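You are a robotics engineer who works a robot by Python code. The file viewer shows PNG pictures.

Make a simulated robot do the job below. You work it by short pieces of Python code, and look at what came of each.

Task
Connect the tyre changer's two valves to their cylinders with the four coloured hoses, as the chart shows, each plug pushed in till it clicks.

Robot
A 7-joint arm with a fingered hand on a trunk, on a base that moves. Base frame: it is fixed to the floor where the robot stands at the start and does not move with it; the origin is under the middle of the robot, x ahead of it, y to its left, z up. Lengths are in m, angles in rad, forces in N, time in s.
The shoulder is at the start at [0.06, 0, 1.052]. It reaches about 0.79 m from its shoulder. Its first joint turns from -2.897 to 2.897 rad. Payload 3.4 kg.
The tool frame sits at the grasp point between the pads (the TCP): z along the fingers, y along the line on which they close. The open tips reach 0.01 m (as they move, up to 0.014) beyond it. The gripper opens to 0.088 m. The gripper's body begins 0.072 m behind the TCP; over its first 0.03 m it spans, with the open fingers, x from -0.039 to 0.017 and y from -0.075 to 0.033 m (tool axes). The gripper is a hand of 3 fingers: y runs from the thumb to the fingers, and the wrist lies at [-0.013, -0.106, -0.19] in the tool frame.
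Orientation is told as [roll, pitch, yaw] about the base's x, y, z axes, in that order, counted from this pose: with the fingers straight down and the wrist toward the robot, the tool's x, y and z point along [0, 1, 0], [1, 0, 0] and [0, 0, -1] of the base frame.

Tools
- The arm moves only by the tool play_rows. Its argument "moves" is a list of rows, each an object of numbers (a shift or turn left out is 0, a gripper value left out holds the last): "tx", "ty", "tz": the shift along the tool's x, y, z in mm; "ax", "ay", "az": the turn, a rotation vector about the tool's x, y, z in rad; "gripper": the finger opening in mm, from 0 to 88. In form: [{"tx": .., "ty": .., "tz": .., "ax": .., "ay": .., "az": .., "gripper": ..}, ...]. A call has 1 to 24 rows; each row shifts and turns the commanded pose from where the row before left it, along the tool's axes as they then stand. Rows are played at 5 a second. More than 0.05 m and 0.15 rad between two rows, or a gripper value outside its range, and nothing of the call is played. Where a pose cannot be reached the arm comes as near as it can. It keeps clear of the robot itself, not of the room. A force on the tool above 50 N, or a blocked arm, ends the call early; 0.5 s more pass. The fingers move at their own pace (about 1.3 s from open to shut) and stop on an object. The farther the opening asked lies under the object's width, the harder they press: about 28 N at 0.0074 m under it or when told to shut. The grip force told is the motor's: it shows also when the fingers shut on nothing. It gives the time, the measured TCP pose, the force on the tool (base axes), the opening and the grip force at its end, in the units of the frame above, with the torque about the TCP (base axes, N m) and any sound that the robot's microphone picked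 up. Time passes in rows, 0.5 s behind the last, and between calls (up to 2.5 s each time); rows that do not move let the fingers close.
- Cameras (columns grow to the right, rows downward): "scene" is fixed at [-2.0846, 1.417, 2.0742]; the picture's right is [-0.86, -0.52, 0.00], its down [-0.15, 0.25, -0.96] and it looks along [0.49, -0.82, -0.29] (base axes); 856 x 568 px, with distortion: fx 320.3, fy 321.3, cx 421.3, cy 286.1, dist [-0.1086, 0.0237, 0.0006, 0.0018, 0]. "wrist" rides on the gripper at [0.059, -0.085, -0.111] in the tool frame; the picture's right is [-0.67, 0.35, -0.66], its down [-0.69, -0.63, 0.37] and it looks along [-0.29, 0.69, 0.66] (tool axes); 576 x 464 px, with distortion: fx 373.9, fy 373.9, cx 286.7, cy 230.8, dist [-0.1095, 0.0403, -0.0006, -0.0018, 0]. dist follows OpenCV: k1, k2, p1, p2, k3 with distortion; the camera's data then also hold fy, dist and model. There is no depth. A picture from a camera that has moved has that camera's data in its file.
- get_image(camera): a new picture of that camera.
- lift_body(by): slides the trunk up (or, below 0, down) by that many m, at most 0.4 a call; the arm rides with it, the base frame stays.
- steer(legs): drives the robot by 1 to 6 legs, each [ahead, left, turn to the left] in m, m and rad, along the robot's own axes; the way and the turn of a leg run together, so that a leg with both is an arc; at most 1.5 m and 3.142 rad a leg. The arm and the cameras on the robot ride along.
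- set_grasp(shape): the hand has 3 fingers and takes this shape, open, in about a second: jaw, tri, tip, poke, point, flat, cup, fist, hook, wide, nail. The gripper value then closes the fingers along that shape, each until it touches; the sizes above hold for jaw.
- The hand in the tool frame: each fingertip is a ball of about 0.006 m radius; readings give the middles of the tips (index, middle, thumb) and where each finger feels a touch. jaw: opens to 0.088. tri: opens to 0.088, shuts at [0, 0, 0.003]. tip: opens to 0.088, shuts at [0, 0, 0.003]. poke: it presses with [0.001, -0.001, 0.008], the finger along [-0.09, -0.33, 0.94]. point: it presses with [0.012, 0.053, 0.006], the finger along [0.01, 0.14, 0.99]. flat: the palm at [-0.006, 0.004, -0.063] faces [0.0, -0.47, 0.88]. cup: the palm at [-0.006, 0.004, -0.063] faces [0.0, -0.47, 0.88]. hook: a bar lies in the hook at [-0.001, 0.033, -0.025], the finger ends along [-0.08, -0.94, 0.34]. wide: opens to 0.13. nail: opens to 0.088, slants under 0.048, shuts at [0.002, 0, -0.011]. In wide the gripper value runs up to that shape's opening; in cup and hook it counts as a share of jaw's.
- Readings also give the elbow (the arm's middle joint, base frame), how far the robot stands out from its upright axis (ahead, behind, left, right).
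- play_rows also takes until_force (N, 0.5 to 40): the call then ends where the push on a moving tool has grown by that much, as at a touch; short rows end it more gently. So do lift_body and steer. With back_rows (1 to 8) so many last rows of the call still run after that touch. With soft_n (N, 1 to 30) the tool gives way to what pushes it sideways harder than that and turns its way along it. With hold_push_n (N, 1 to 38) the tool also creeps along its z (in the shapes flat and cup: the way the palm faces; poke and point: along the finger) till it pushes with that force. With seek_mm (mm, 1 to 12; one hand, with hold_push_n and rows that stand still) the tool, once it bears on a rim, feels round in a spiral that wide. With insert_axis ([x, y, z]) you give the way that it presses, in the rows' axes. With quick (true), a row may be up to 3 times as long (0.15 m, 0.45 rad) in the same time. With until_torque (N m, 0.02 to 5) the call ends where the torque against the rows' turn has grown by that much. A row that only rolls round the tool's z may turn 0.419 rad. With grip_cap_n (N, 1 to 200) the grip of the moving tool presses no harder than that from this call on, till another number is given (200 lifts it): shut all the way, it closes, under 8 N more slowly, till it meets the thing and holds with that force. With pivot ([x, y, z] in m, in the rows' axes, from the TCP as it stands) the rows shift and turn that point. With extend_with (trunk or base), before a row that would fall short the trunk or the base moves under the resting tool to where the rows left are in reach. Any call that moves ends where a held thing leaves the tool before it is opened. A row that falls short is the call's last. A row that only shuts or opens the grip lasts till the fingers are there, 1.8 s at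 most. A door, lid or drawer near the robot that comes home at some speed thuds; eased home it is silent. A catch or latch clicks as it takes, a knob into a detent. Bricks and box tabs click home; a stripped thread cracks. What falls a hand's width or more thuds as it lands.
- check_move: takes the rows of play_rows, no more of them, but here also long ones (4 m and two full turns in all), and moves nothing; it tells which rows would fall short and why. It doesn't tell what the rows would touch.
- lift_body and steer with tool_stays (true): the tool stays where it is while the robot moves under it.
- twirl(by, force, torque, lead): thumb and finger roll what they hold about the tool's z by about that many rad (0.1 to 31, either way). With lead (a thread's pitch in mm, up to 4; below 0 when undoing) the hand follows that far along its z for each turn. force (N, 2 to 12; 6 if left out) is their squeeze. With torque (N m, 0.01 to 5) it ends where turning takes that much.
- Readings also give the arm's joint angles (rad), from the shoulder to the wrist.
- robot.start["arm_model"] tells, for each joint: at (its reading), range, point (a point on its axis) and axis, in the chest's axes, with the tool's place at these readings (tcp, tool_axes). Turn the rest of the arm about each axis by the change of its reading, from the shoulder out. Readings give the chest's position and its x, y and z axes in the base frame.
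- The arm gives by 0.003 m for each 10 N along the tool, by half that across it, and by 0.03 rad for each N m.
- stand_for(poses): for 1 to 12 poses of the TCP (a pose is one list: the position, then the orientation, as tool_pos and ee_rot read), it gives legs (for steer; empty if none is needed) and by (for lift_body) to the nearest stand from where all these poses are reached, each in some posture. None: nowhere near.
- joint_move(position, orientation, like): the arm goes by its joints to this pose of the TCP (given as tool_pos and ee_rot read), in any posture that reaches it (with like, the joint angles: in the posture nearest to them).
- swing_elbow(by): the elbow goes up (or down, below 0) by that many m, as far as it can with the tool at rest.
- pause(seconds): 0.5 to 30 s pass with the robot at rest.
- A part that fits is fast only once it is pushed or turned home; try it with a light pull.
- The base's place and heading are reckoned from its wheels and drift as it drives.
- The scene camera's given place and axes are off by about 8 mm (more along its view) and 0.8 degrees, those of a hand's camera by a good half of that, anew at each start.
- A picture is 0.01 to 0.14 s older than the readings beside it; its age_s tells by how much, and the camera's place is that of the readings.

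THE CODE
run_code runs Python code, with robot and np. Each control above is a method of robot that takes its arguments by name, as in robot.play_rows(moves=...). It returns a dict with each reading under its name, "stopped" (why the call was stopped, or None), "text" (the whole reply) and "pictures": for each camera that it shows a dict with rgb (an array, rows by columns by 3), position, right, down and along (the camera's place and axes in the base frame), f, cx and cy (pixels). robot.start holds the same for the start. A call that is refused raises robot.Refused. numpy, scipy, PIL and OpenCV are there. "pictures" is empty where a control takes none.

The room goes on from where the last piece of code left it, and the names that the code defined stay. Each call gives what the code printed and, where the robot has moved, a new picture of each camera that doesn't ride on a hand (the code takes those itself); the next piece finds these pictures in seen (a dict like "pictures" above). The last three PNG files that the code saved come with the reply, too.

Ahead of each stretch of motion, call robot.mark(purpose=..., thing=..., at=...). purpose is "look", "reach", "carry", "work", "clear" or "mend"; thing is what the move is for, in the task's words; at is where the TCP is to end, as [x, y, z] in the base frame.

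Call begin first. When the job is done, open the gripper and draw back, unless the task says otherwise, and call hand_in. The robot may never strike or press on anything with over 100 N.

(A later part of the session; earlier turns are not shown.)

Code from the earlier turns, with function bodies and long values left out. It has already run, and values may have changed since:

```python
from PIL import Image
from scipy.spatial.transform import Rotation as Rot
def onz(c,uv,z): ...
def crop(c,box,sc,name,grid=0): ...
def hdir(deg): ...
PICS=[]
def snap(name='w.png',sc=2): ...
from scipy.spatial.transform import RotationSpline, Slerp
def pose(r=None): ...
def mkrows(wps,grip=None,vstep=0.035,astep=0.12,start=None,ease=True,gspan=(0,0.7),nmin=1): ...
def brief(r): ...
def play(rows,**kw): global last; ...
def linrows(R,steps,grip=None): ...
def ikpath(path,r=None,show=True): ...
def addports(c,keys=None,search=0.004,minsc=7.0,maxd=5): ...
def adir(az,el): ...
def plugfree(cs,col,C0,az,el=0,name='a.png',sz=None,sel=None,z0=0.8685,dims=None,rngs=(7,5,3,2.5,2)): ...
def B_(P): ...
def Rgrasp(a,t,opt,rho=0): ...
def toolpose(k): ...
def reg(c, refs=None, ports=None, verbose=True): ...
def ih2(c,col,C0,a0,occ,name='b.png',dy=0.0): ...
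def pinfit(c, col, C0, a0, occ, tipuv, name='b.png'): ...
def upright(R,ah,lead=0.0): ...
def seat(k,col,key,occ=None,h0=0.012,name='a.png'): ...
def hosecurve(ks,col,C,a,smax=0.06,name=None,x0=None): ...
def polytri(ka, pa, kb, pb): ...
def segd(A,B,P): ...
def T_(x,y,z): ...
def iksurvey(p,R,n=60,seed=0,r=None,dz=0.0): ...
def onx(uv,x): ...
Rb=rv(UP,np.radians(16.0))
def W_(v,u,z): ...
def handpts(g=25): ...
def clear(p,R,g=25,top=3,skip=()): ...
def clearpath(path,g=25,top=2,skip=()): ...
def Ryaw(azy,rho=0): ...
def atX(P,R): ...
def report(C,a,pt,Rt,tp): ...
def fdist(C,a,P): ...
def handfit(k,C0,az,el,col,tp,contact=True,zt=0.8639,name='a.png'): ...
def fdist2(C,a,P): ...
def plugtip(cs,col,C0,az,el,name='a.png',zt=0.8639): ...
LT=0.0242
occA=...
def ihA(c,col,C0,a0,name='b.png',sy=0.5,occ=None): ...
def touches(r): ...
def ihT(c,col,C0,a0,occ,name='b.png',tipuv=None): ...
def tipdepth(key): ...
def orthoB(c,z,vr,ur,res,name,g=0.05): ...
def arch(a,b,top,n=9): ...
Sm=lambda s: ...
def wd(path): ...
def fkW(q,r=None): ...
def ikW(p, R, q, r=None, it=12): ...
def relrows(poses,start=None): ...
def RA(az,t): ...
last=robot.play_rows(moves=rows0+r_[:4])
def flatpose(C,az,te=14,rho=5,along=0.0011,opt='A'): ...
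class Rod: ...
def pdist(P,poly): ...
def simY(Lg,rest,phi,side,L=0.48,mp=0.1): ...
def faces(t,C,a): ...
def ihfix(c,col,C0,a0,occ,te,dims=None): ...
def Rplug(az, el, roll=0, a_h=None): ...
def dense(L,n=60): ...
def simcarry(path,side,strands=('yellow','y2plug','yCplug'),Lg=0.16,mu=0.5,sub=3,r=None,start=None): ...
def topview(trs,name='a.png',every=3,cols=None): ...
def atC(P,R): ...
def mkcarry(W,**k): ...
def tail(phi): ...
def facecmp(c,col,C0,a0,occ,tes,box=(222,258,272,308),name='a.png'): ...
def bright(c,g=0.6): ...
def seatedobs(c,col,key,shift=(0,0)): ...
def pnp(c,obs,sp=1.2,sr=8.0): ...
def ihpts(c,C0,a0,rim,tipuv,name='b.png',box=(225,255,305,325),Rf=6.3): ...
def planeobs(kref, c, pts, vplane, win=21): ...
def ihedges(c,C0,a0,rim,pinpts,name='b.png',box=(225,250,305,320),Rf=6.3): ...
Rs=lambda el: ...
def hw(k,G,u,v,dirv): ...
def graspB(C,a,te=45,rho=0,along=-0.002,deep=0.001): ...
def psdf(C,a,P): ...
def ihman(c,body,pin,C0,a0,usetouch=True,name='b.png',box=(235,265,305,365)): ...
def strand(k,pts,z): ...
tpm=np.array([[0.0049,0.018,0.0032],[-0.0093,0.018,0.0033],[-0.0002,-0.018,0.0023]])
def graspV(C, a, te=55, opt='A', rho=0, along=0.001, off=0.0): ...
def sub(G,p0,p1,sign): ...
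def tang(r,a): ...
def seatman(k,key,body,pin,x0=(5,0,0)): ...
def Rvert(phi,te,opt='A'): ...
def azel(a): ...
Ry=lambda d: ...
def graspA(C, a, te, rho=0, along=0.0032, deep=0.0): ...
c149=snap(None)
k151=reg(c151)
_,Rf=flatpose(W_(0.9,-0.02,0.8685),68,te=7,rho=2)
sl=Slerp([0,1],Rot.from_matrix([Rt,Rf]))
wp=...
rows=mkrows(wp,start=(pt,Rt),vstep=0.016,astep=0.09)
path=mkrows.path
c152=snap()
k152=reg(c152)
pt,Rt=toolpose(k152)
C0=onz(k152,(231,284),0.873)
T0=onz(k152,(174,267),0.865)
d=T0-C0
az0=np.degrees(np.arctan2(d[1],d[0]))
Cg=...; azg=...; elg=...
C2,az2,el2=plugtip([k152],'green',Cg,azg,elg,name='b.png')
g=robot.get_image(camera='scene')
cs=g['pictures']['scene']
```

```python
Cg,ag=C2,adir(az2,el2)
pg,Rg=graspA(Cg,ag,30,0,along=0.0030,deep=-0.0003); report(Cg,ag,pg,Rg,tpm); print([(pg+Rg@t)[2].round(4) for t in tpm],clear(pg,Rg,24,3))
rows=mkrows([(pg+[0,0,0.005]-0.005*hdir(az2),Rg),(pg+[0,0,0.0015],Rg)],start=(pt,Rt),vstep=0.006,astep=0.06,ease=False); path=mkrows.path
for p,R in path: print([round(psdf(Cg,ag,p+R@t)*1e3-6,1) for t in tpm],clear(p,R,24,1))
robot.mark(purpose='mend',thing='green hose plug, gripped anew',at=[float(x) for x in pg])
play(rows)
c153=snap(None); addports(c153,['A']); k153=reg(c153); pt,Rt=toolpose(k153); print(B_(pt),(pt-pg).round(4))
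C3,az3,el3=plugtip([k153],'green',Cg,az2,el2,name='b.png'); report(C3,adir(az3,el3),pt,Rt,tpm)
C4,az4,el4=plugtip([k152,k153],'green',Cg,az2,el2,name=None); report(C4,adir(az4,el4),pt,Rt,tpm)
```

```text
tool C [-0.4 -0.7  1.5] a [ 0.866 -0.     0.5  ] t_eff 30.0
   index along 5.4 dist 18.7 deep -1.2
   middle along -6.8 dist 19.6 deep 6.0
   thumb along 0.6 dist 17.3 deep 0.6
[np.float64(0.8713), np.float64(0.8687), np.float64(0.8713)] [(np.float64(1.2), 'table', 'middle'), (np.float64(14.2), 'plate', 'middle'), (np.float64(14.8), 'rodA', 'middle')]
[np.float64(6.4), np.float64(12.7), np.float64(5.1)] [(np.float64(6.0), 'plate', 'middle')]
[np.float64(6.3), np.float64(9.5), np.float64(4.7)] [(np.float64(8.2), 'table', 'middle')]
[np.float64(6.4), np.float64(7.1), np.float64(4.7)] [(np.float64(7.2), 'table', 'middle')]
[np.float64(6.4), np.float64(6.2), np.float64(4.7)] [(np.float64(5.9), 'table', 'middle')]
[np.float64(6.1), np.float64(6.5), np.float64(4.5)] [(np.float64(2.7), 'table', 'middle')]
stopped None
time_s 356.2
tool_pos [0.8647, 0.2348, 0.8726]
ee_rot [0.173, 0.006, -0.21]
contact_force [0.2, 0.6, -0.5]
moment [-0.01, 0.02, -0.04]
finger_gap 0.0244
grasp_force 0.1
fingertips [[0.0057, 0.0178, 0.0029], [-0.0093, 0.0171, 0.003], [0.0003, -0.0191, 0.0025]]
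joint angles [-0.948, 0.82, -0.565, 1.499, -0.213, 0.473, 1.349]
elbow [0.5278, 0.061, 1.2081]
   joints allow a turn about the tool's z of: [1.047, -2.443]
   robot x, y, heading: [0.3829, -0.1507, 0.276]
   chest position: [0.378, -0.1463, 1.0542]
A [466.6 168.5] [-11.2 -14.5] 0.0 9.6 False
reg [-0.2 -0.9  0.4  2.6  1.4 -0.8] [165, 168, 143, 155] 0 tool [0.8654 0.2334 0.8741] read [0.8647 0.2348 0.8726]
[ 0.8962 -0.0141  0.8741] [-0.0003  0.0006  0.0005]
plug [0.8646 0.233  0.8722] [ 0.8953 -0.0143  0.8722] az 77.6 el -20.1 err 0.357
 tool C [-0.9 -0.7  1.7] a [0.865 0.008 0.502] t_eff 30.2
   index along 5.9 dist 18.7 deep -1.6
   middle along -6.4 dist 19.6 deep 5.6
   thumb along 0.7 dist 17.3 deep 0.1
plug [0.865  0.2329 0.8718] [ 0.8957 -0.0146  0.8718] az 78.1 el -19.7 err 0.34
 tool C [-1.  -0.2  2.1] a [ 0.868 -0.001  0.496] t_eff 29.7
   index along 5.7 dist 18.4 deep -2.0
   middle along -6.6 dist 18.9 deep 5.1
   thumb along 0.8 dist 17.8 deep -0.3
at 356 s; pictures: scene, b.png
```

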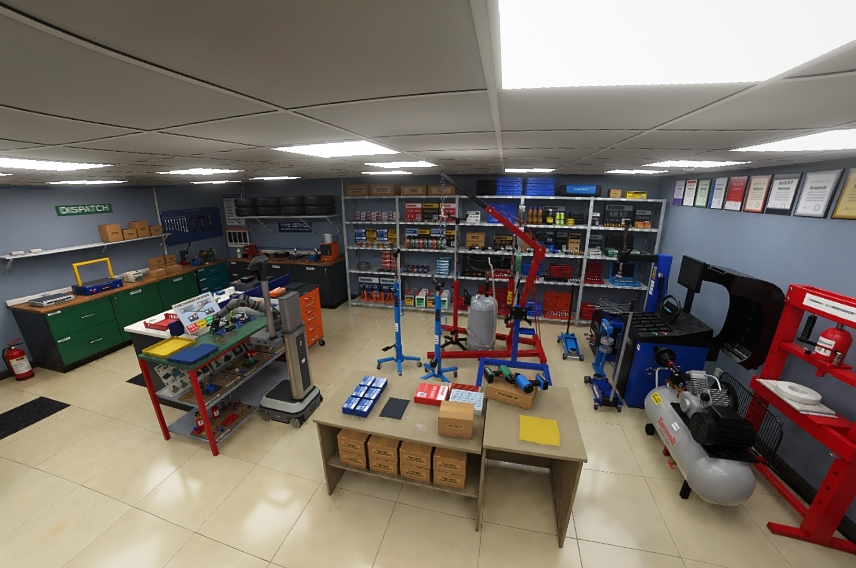

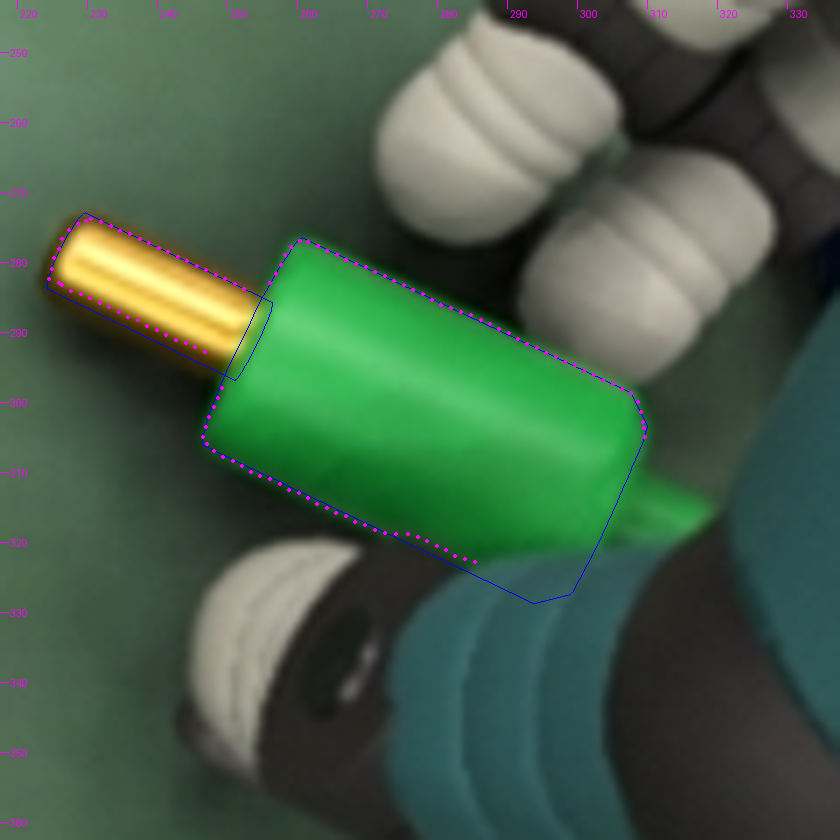

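```python
Cg,ag=(C3+C4)/2,adir(78,-20)
play([dict(tz=0.6),dict(gripper=0),{}],grip_cap_n=4)
c154=snap(None); k154=reg(c154); pt,Rt=toolpose(k154); print(B_(pt))
a0=Rt.T@ag; print(tang(last,a0))
Ch,ah=ihT(c154,'green',Rt.T@(Cg-pt),a0,occA,name=None); report(Ch,ah,np.zeros(3),np.eye(3),last['fingertips'])
def cmp(cs_,name='a.png',box=(220,255,325,335),sc=7):
    ims=[crop(bright(c),box,sc,None,10) for c in cs_]; w,h=ims[0].size; M=Image.new('RGB',(2*w,h*((len(ims)+1)//2)))
    for j,im in enumerate(ims): M.paste(im,((j%2)*w,(j//2)*h))
    M.save(name)
cmp([c154,PICS[65],c149,PICS[66]])
```

```text
stopped None
time_s 357.7
tool_pos [0.8647, 0.235, 0.8726]
ee_rot [0.175, 0.006, -0.21]
contact_force [0.2, 0.5, -0.3]
moment [0.03, 0.02, 0.02]
finger_gap 0.0111
grasp_force 3.8
fingertips [[0.0046, 0.0104, 0.0033], [-0.0091, 0.0106, 0.0026], [0.0014, -0.0131, 0.002]]
joint angles [-0.948, 0.82, -0.565, 1.501, -0.213, 0.471, 1.349]
elbow [0.5278, 0.061, 1.2081]
   mean force: [0.23, -0.03, 0.41]
   touch: [[0.0055, 0.0057, 0.0044], [-0.008, 0.0058, 0.0017], [0.0011, -0.0073, 0.0016]]
   joints allow a turn about the tool's z of: [1.047, -2.443]
   robot x, y, heading: [0.3829, -0.1507, 0.276]
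   chest position: [0.378, -0.1463, 1.0541]
reg [-0.1 -0.7  0.1  2.3  1.1 -1.1] [157, 156, 156, 146] 0 tool [0.8655 0.2336 0.874 ] read [0.8647 0.235  0.8726]
[ 0.8964 -0.014   0.874 ]
[-6, 15, 2]
inhand 0.559 C [-1.  -0.5  2.1] a [ 0.95  -0.095  0.298] t_eff 17.4 tip [22.  -2.8  9.3] res [ 2.3  0.3  1.3 -1.   3.1  0.1]
 tool C [-1.  -0.5  2.1] a [ 0.95  -0.095  0.298] t_eff 17.4
   index along 4.6 dist 11.4 deep -0.5
   middle along -8.6 dist 10.7 deep 2.9
   thumb along 3.4 dist 12.4 deep -0.8
at 358 s; pictures: scene, a.png
```

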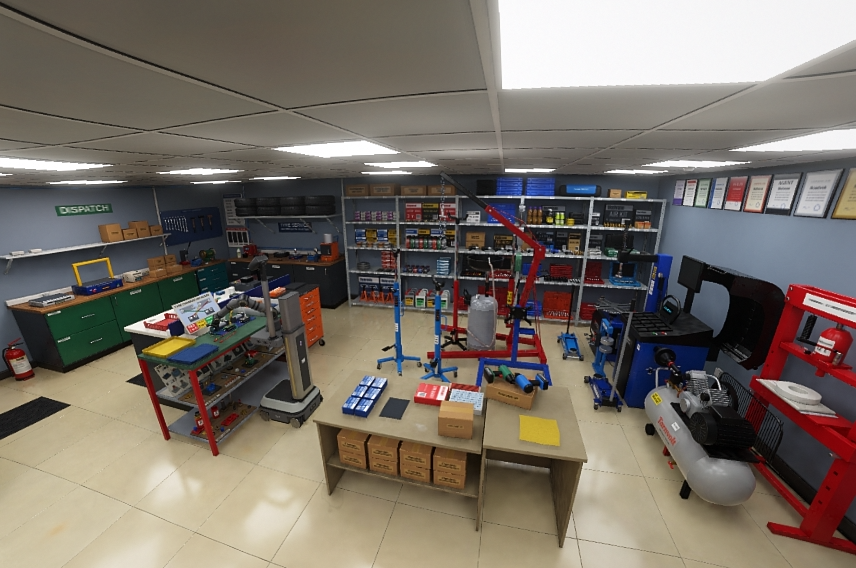

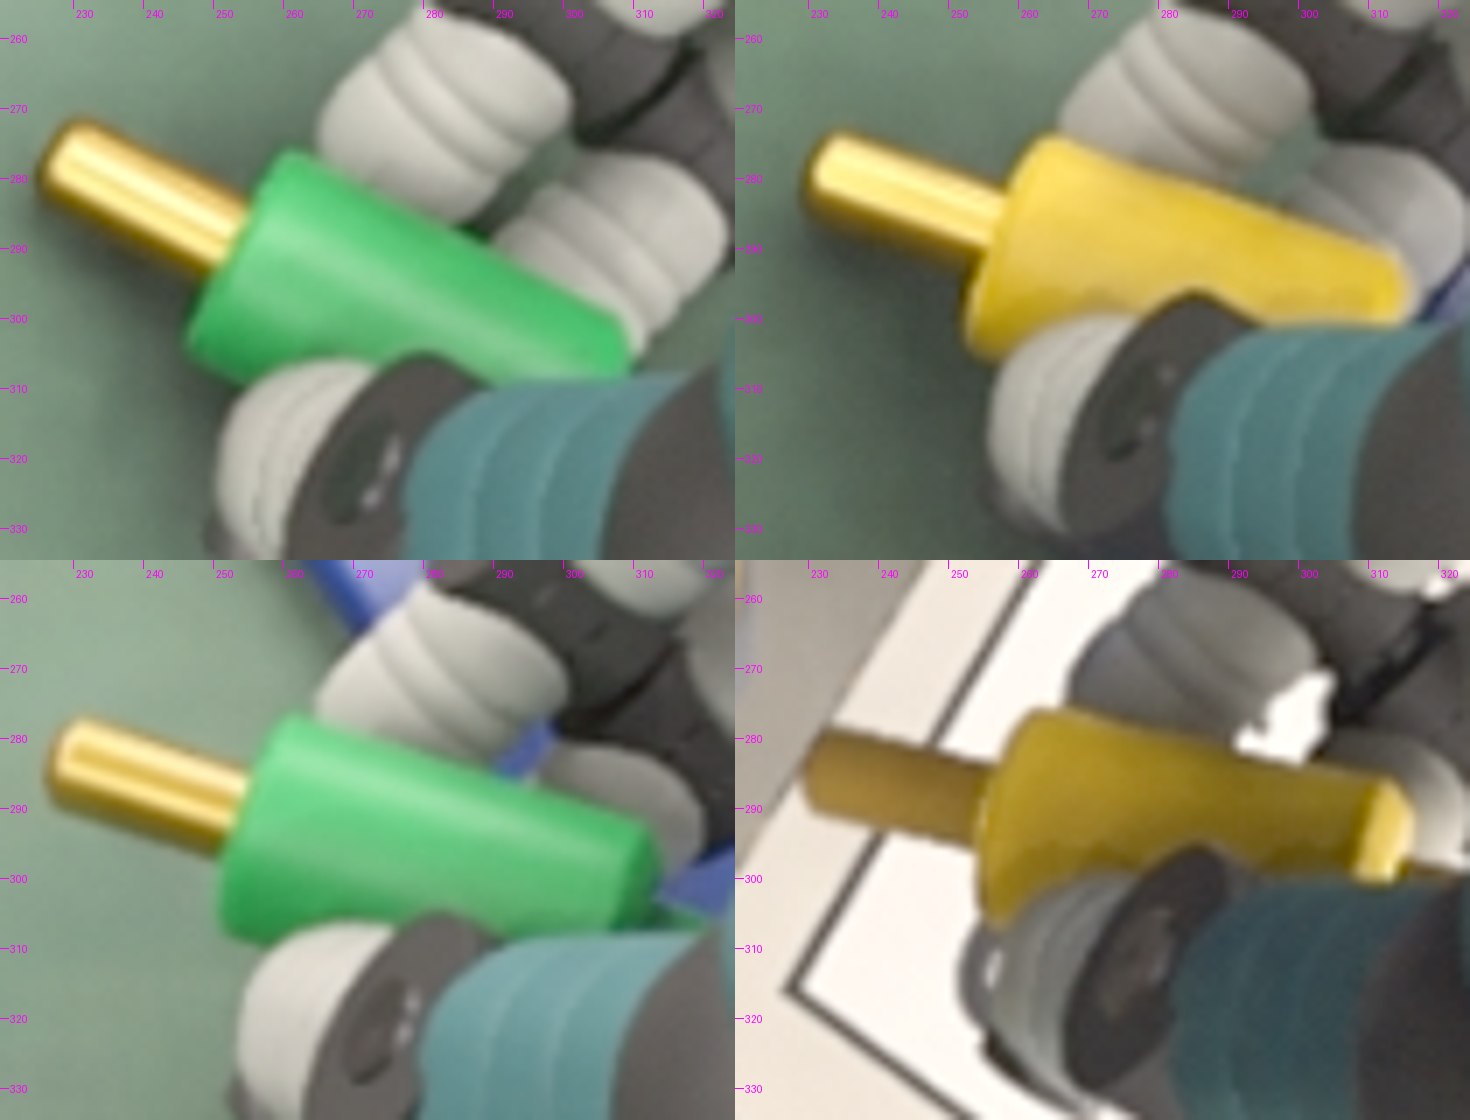

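```python
play([dict(gripper=18),dict(tz=1.2),{},dict(gripper=0),{}],grip_cap_n=4)
c155=snap(None); k155=reg(c155); pt,Rt=toolpose(k155); print(B_(pt))
a0=Rt.T@ag; print(tang(last,a0))
C3,az3,el3=plugtip([k155],'green',Cg,78,-20,name=None); report(C3,adir(az3,el3),pt,Rt,last['fingertips'])
cmp([c155,PICS[65],c154,c149])
```

```text
stopped None
time_s 359.8
tool_pos [0.8648, 0.2341, 0.8712]
ee_rot [0.175, 0.005, -0.21]
contact_force [-0.3, 0.7, 1.2]
moment [0.01, -0.02, 0.0]
finger_gap 0.0095
grasp_force 4.2
fingertips [[0.0052, 0.0106, 0.0027], [-0.0099, 0.0096, 0.0035], [0.0001, -0.0119, 0.0021]]
joint angles [-0.949, 0.822, -0.565, 1.501, -0.213, 0.469, 1.351]
elbow [0.5278, 0.061, 1.2081]
   mean force: [0.34, -0.05, 1.81]
   touch: [[0.0054, 0.0063, 0.0042], [-0.011, 0.0062, 0.0054], [-0.0005, -0.0074, 0.0018]]
   joints allow a turn about the tool's z of: [1.047, -2.443]
   robot x, y, heading: [0.3829, -0.1507, 0.276]
   chest position: [0.3779, -0.1463, 1.0541]
reg [ 0.3 -1.  -0.3  4.4  1.  -0.1] [215, 222, 163, 160] 0 tool [0.8655 0.2334 0.8726] read [0.8648 0.2341 0.8712]
[ 0.8963 -0.0142  0.8726]
[-16, -33, -1]
plug [0.8641 0.2331 0.8721] [ 0.8949 -0.0141  0.8721] az 75.3 el -20.1 err 0.328
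 tool C [-0.7 -1.3  0.4] a [0.864 0.044 0.502] t_eff 30.2
   index along 6.8 dist 11.7 deep -1.0
   middle along -5.9 dist 13.3 deep 7.3
   thumb along 1.1 dist 10.7 deep 1.0
at 360 s; pictures: scene, a.png
```

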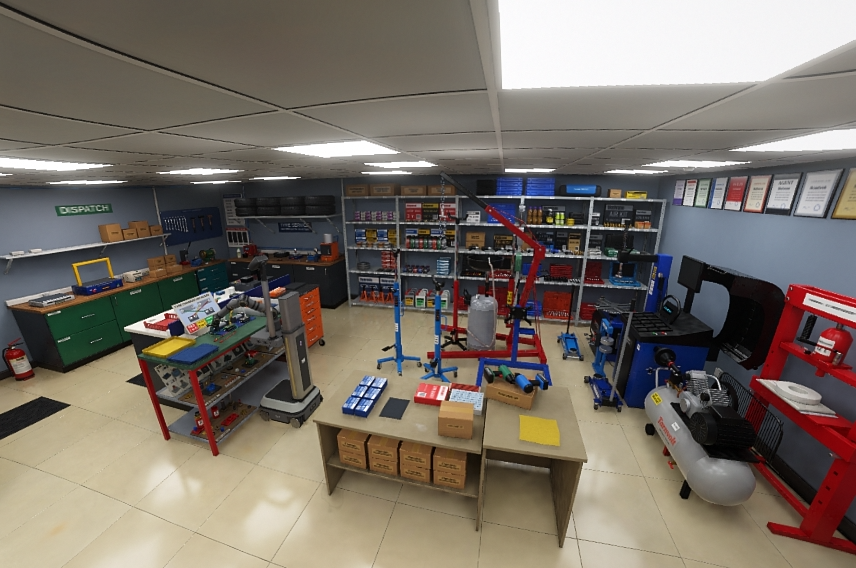

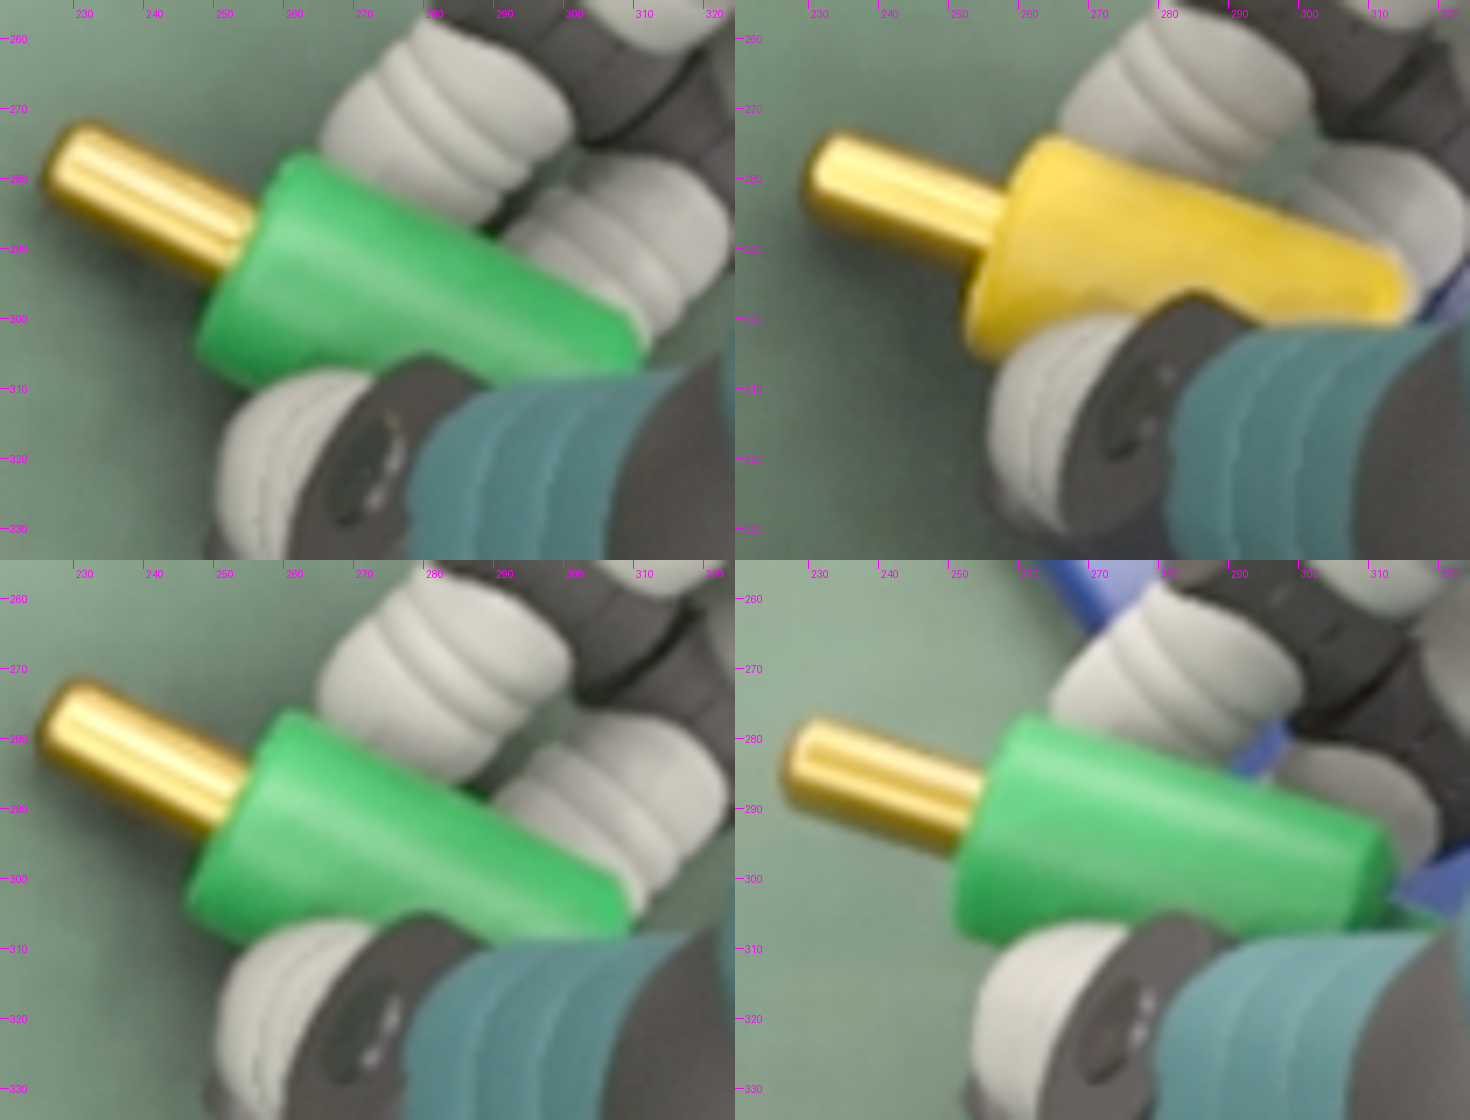

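```python
play(linrows(Rt,[(0,0,0.0025)])+[{}],grip_cap_n=4)
print(tang(last,np.array([0.94,0,0.34])))
play([dict(gripper=0),{},{}],grip_cap_n=20)
c156=snap(None); k156=reg(c156); pt,Rt=toolpose(k156); print(B_(pt))
a0=np.array([0.93,-0.06,0.36]); print(tang(last,a0))
Ch,ah=ihT(c156,'green',np.array([-0.001,-0.0005,0.0015]),a0,occA,name='b.png'); report(Ch,ah,np.zeros(3),np.eye(3),last['fingertips']); print(azel(Rt@ah))
cmp([c156,PICS[65],c155,c149])
```

```text
stopped None
time_s 360.3
tool_pos [0.8642, 0.2331, 0.8731]
ee_rot [0.173, 0.006, -0.21]
contact_force [0.0, 0.7, -1.1]
moment [0.01, 0.0, -0.01]
finger_gap 0.0097
grasp_force 4.4
fingertips [[0.0049, 0.0111, 0.0037], [-0.0099, 0.0096, 0.0035], [0.0001, -0.0119, 0.0021]]
joint angles [-0.949, 0.817, -0.565, 1.501, -0.213, 0.473, 1.349]
elbow [0.5257, 0.0589, 1.213]
   touch: [[0.0041, 0.0061, 0.0035], [-0.0091, 0.0058, 0.0019], [-0.0002, -0.0068, 0.0019]]
   joints allow a turn about the tool's z of: [1.047, -2.443]
   robot x, y, heading: [0.3829, -0.1507, 0.276]
   chest position: [0.378, -0.1463, 1.0541]
[-1, 25, 1]
stopped None
time_s 361.2
tool_pos [0.8643, 0.2332, 0.8736]
ee_rot [0.175, 0.006, -0.211]
contact_force [0.3, -0.8, -0.8]
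moment [0.03, 0.01, -0.01]
finger_gap 0.0067
grasp_force 20.2
fingertips [[0.0081, 0.0094, 0.0025], [-0.0085, 0.0089, 0.0044], [-0.0027, -0.0089, 0.0026]]
joint angles [-0.949, 0.817, -0.565, 1.501, -0.213, 0.473, 1.349]
elbow [0.5259, 0.0575, 1.211]
   mean force: [-0.06, 0.43, -0.22]
   touch: [[0.0072, 0.0059, 0.0032], [-0.008, 0.0075, 0.0007], [-0.0006, -0.0059, 0.0022]]
   joints allow a turn about the tool's z of: [1.047, -2.443]
   robot x, y, heading: [0.3829, -0.1507, 0.276]
   chest position: [0.378, -0.1463, 1.0541]
reg [-0.  -1.5 -0.2  1.7  1.2 -2.6] [28, 15, 199, 165] 0 tool [0.8651 0.2331 0.8752] read [0.8643 0.2332 0.8736]
[ 0.8958 -0.0144  0.8752]
[-16, 69, 21]
inhand 0.563 C [-2.6  0.5  3.1] a [ 0.901 -0.018  0.434] t_eff 25.7 tip [19.2  0.1 13.6] res [ 0.9  0.4 -1.   0.4 -1.1  0. ]
 tool C [-2.6  0.5  3.1] a [ 0.901 -0.018  0.434] t_eff 25.7
   index along 9.3 dist 10.4 deep -5.2
   middle along -4.9 dist 9.1 deep 3.7
   thumb along -0.1 dist 9.4 deep -0.4
(63, -16)
at 361 s; pictures: scene, b.png, a.png
```

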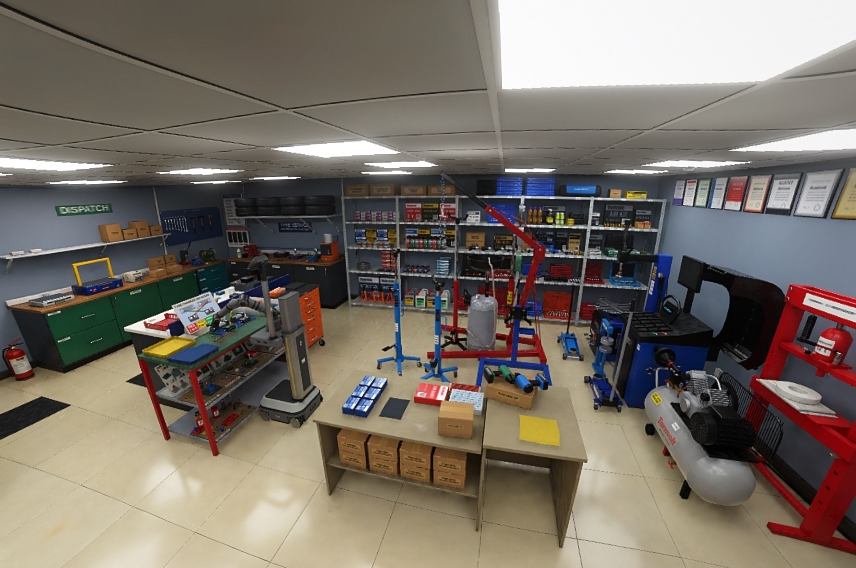

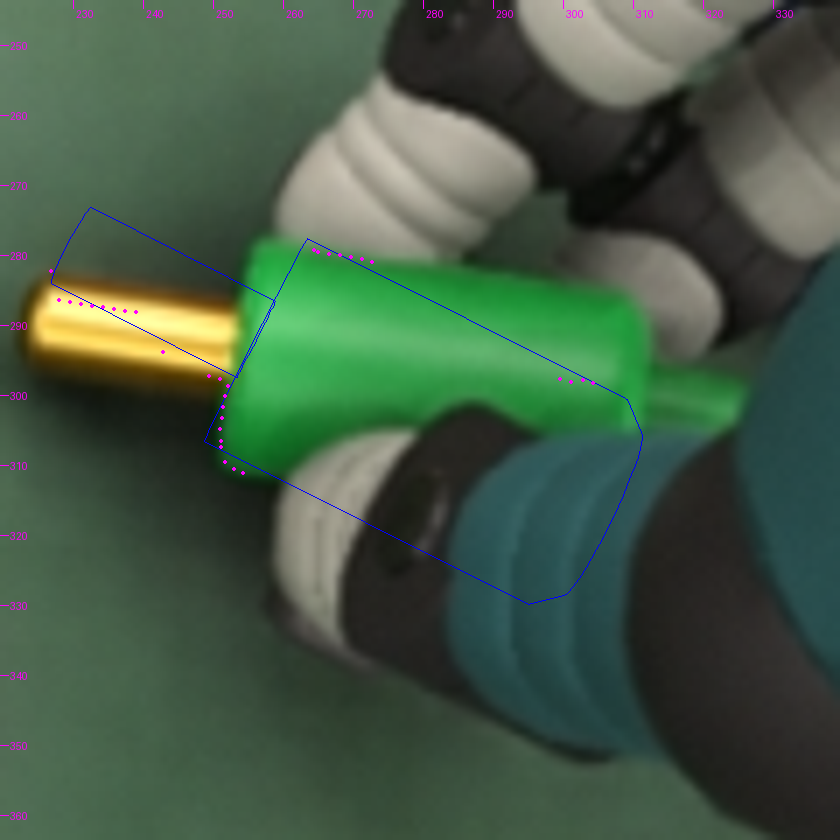

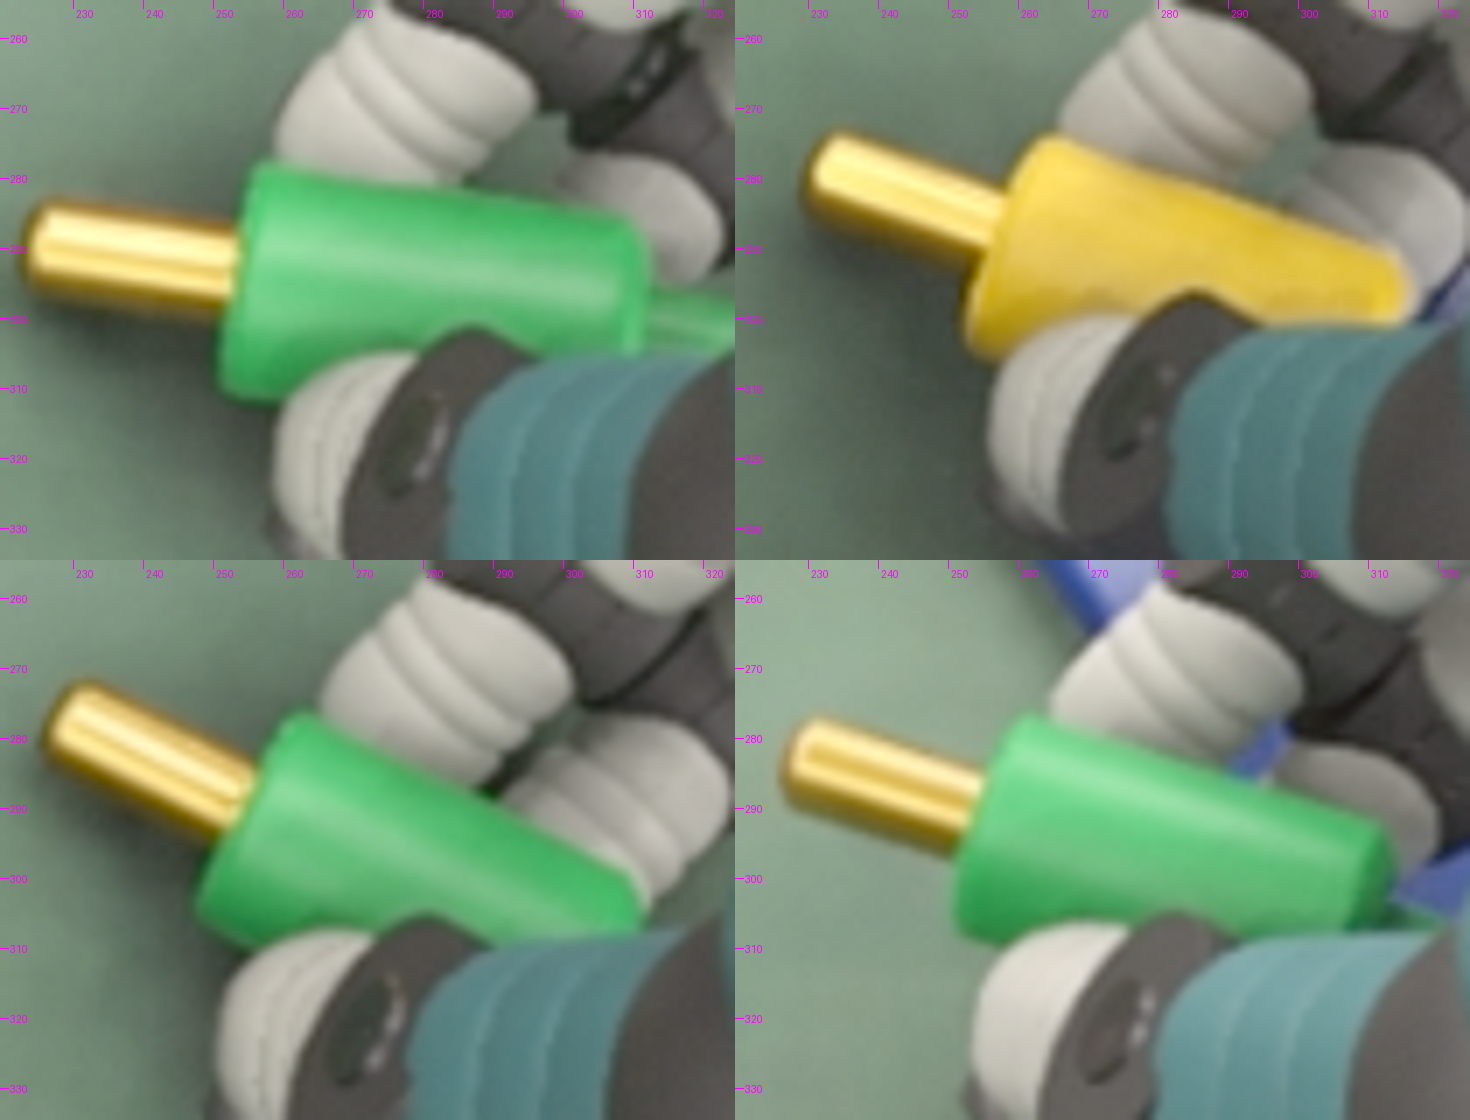

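```python
a0=np.array([0.80,-0.2,0.56]); Ch,ah=ihT(c156,'green',np.array([-0.001,0.0003,0.001]),a0/np.linalg.norm(a0),occA,name='b.png'); report(Ch,ah,np.zeros(3),np.eye(3),last['fingertips']); print(azel(Rt@ah),tang(last,ah),B_(pt+Rt@(Ch+LT*ah)))
last=robot.pause(seconds=1.5); brief(last)
c157=snap(None); cmp([c157,c156])
```

```text
inhand 0.378 C [-0.5  1.5  0.7] a [ 0.754 -0.218  0.619] t_eff 39.4 tip [17.8 -3.8 15.7] res [ 0.6 -0.   0.6  0.   0.7  0.8]
 tool C [-0.5  1.5  0.7] a [ 0.754 -0.218  0.619] t_eff 39.4
   index along 5.9 dist 10.2 deep -3.9
   middle along -5.4 dist 10.2 deep 7.8
   thumb along 1.8 dist 10.7 deep 2.8
(76, -28) [-18, 66, 29] [0.902  0.0053 0.8629]
stopped None
time_s 362.7
tool_pos [0.8642, 0.2344, 0.8748]
ee_rot [0.175, 0.006, -0.21]
contact_force [0.1, 0.2, 1.5]
moment [0.03, 0.0, 0.02]
finger_gap 0.0055
grasp_force 13.7
fingertips [[0.0065, 0.011, 0.0036], [-0.0106, 0.0081, 0.0028], [0.0013, -0.0094, 0.0022]]
joint angles [-0.949, 0.815, -0.565, 1.503, -0.213, 0.473, 1.347]
elbow [0.5259, 0.0575, 1.211]
   mean force: [-0.38, 0.03, 0.34]
   touch: [[0.006, 0.0079, 0.0041], [-0.0079, 0.0047, 0.0018], [0.0015, -0.0059, 0.0026]]
   robot x, y, heading: [0.3829, -0.1507, 0.276]
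   chest position: [0.3778, -0.1464, 1.0542]
at 363 s; pictures: scene, b.png, a.png
```

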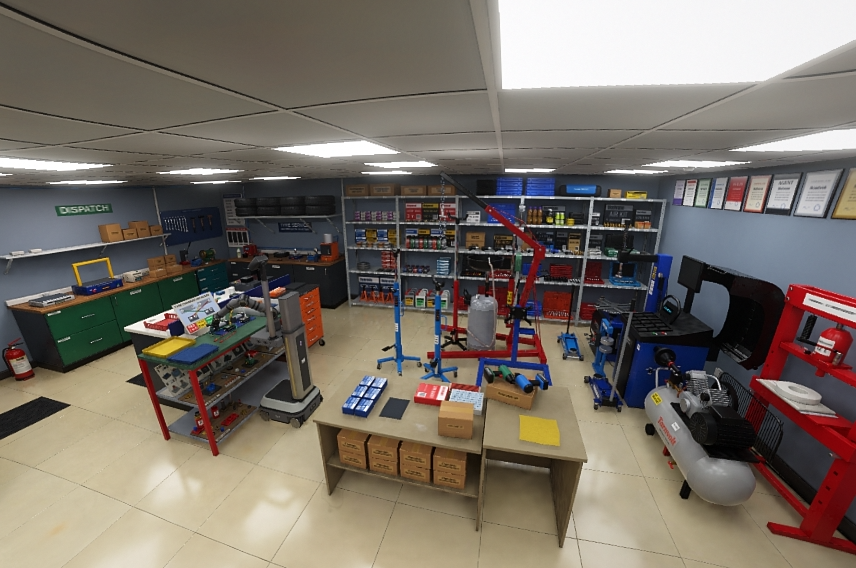

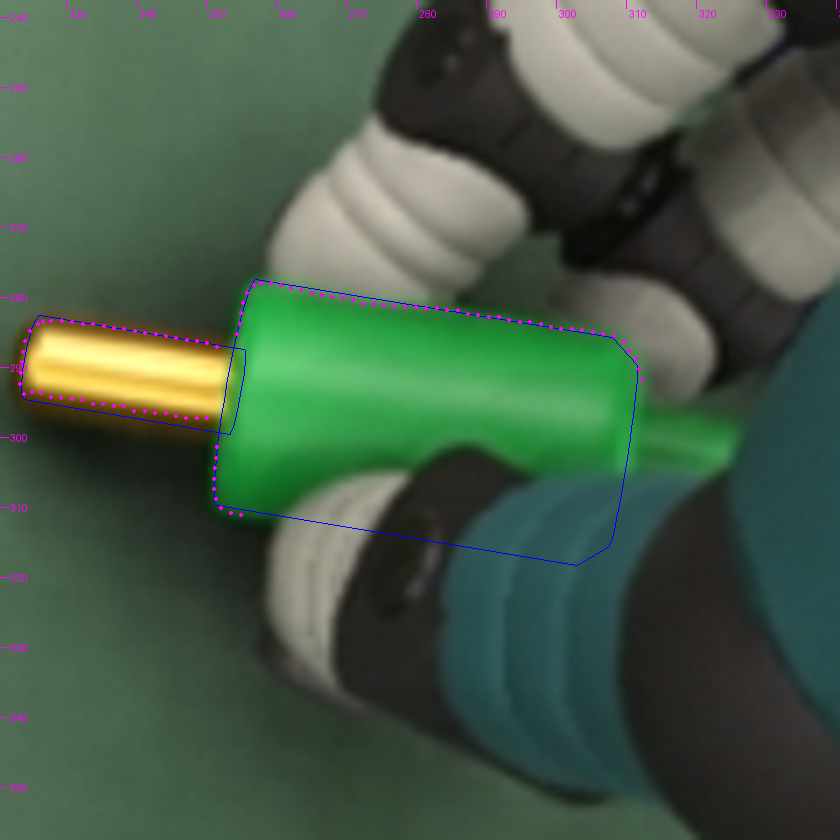

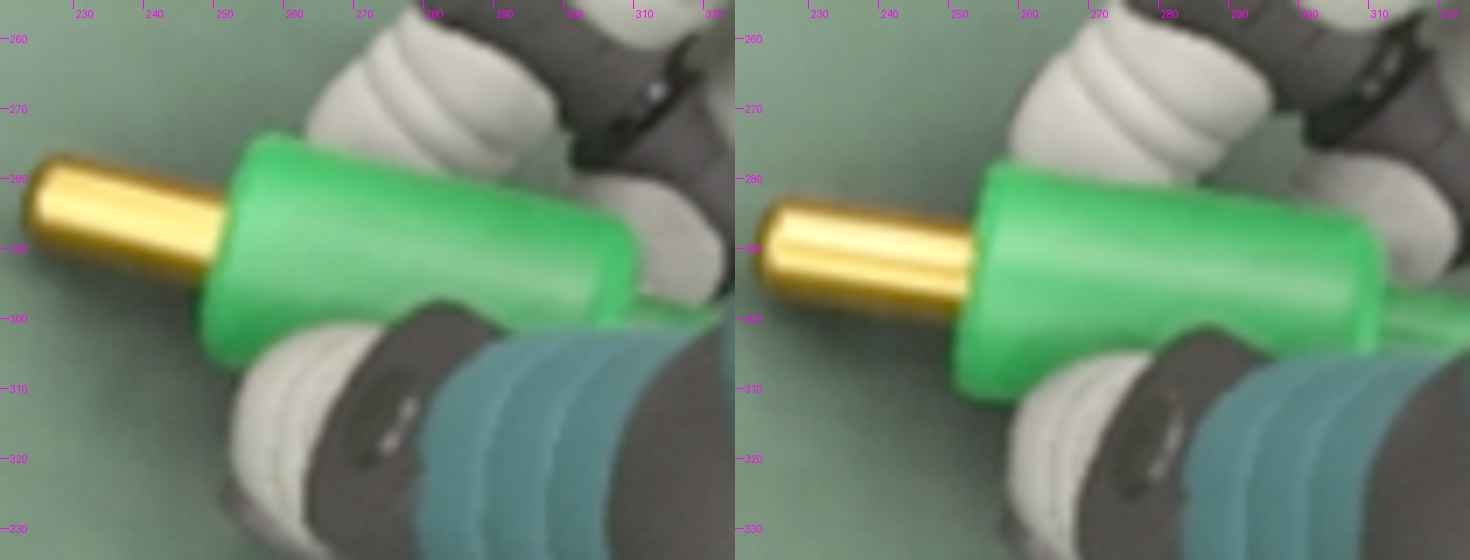

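```python
seenT=set()
for i,c in enumerate(PICS):
    r=c.get('r')
    if r is None or 'moment' not in r or r['time_s'] in seenT: continue
    seenT.add(r['time_s']); p,R=pose(r); T=touches(r)
    if p[2]>0.93 and r['grasp_force']>2 and any(t is not None for t in T):
        print(r['time_s'],r['grasp_force'],B_(p).round(2),azel(-R[:,2]),'F',np.round(np.array(r['contact_force'])@Rb,1),'M',np.round(np.array(r['moment'])@Rb,3),r.get('mean force'))
E=np.array([c['r']['moment'] for c in PICS if c.get('r') and c['r'].get('grasp_force',9)<1 and np.linalg.norm(c['r']['contact_force'])<1.5]); print(E.mean(0),E.std(0),len(E))
Ch,ah=ihT(c157,'green',Ch,np.array([0.74,-0.08,0.67]),occA,name='b.png'); report(Ch,ah,np.zeros(3),np.eye(3),last['fingertips']); print(azel(Rt@ah),tang(last,ah),B_(pt+Rt@(Ch+LT*ah)))
```

```text
40.4 8.6 [ 0.77 -0.35  0.96] (-132, 73) F [-0.6  0.9 -0.4] M [-0.006 -0.019  0.   ] None
63.3 10.7 [ 0.77 -0.39  0.96] (-183, 79) F [-0.5 -0.5 -1.1] M [-0.041  0.001  0.   ] None
86.6 21.8 [ 0.8  -0.26  0.96] (-122, 75) F [ 1.   0.3 -0.9] M [-0.022 -0.004  0.01 ] None
88.9 22.0 [ 0.85 -0.2   0.95] (-122, 50) F [ 0.5  0.4 -0.9] M [-0.011  0.034 -0.04 ] None
91.4 21.5 [ 0.85 -0.2   0.93] (-123, 53) F [ 0.4 -1.3 -4. ] M [-0.011  0.034  0.   ] None
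148.5 21.9 [ 0.96 -0.32  0.96] (-180, 38) F [ 0.   0.  -0.2] M [-0.014  0.025 -0.02 ] None
149.6 21.9 [ 0.96 -0.32  0.95] (-176, 43) F [ 0.5 -0.7  0.1] M [-0.049 -0.027  0.   ] None
151.5 21.8 [ 0.96 -0.32  0.94] (-176, 43) F [-1.6 -2.3  1.3] M [-0.081  0.044 -0.03 ] None
153.3 21.9 [ 0.96 -0.32  0.94] (-175, 43) F [-2.5  0.1 11.3] M [ 0.015  0.016 -0.03 ] None
154.4 22.2 [ 0.96 -0.32  0.94] (-175, 43) F [-3.4 -0.8 12.8] M [0.021 0.036 0.07 ] None
155.7 22.1 [ 0.96 -0.32  0.94] (-175, 44) F [-3.1 -0.5 -6.5] M [-0.078  0.054  0.02 ] [-2.95, -1.36, -5.99]
171.4 22.1 [0.66 0.04 1.  ] (103, 76) F [ 0.2  0.7 -0.8] M [0.03  0.033 0.   ] None
177.5 15.6 [ 0.86 -0.4   0.94] (-185, 14) F [-0.7  0.7 -0.2] M [-0.032 -0.001  0.   ] None
204.1 4.9 [ 0.85 -0.4   0.95] (-112, 49) F [ 0.5  0.1 -0.8] M [ 0.004 -0.022  0.   ] None
205.7 5.1 [ 0.85 -0.4   0.94] (-99, 45) F [0.6 0.  1.8] M [-0.022 -0.004 -0.01 ] None
207.0 4.9 [ 0.85 -0.41  0.94] (-99, 45) F [0.5 0.7 1.7] M [-0.026 -0.055 -0.01 ] None
208.1 5.0 [ 0.85 -0.4   0.95] (-99, 44) F [-0.5 -0.2 -1.3] M [-0.049 -0.027 -0.01 ] [0.03, -0.06, -0.35]
209.5 5.6 [ 0.85 -0.4   0.94] (-99, 44) F [0.8 0.1 2.5] M [ 0.026 -0.018  0.01 ] None
210.4 5.1 [ 0.85 -0.4   0.94] (-99, 44) F [-0.4 -0.3 -0.2] M [-0.011  0.034  0.02 ] None
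212.4 5.1 [ 0.85 -0.41  0.94] (-99, 44) F [ 0.9  0.  -2.6] M [-0.041  0.001  0.01 ] None
214.6 5.5 [ 0.85 -0.4   0.93] (-99, 44) F [0.9 0.1 9.6] M [-0.015 -0.089  0.01 ] [0.25, -0.34, 9.84]
215.9 5.0 [ 0.85 -0.4   0.94] (-99, 44) F [-0.5  0.2 -9.6] M [-0.065  0.029  0.   ] [0.15, -0.38, -8.92]
266.4 11.0 [ 0.82 -0.26  0.98] (155, 55) F [-0.4 -0.1  0.7] M [0.023 0.045 0.02 ] None
270.3 10.2 [ 0.96 -0.22  0.96] (-182, 35) F [-1.  -0.9 -1.3] M [ 0.019 -0.006 -0.03 ] None
272.7 10.1 [ 0.96 -0.23  0.96] (-173, 56) F [-0.4  0.1  0.1] M [ 0.    0.   -0.01] None
275.4 14.7 [ 0.96 -0.23  0.94] (-172, 59) F [-2.8  0.8 -3.4] M [-0.007  0.085  0.   ] None
277.5 15.1 [ 0.96 -0.23  0.94] (-172, 58) F [-0.9  1.6  8.5] M [0.025 0.014 0.02 ] [-0.35, 1.1, 9.12]
279.1 21.6 [ 0.97 -0.23  0.94] (-172, 58) F [7.4 2.9 2. ] M [ 0.14  -0.019  0.   ] None
286.8 20.0 [ 0.95 -0.23  0.94] (-182, 46) F [-6.9  0.7  9. ] M [0.018 0.099 0.05 ] [-5.24, -0.28, 11.83]
287.8 20.2 [ 0.95 -0.23  0.94] (-182, 46) F [-13.4   1.4  15.2] M [ 0.006  0.092 -0.01 ] None
294.4 5.3 [ 0.96 -0.23  0.96] (-166, 50) F [-2.3  0.1 14.1] M [ 0.063  0.003 -0.04 ] None
315.5 11.4 [ 0.93 -0.06  0.97] (108, 27) F [-0.4  0.2 -0.5] M [ 0.049 -0.045 -0.04 ] None
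347.5 8.1 [ 0.93 -0.06  0.96] (138, 61) F [-0.3 -0.4 -0.7] M [ 0.044 -0.065 -0.02 ] None
350.4 7.5 [ 0.93 -0.06  0.96] (135, 60) F [ 0.6  0.  -0.2] M [ 0.01  -0.003 -0.03 ] None
[-0.0020339  -0.00322034  0.00322034] [0.01866563 0.01917278 0.02086605] 59
inhand 0.314 C [0.5 1.8 0.7] a [ 0.744 -0.105  0.66 ] t_eff 41.6 tip [18.5 -0.7 16.7] res [0.2 0.3 1.  0.3 1.2 1.3]
 tool C [0.5 1.8 0.7] a [ 0.744 -0.105  0.66 ] t_eff 41.6
   index along 5.4 dist 10.0 deep -1.8
   middle along -7.5 dist 10.5 deep 8.9
   thumb along 2.7 dist 11.0 deep 0.6
(69, -31) [-13, 37, -3] [0.9051 0.0046 0.862 ]
at 363 s; pictures: b.png
```

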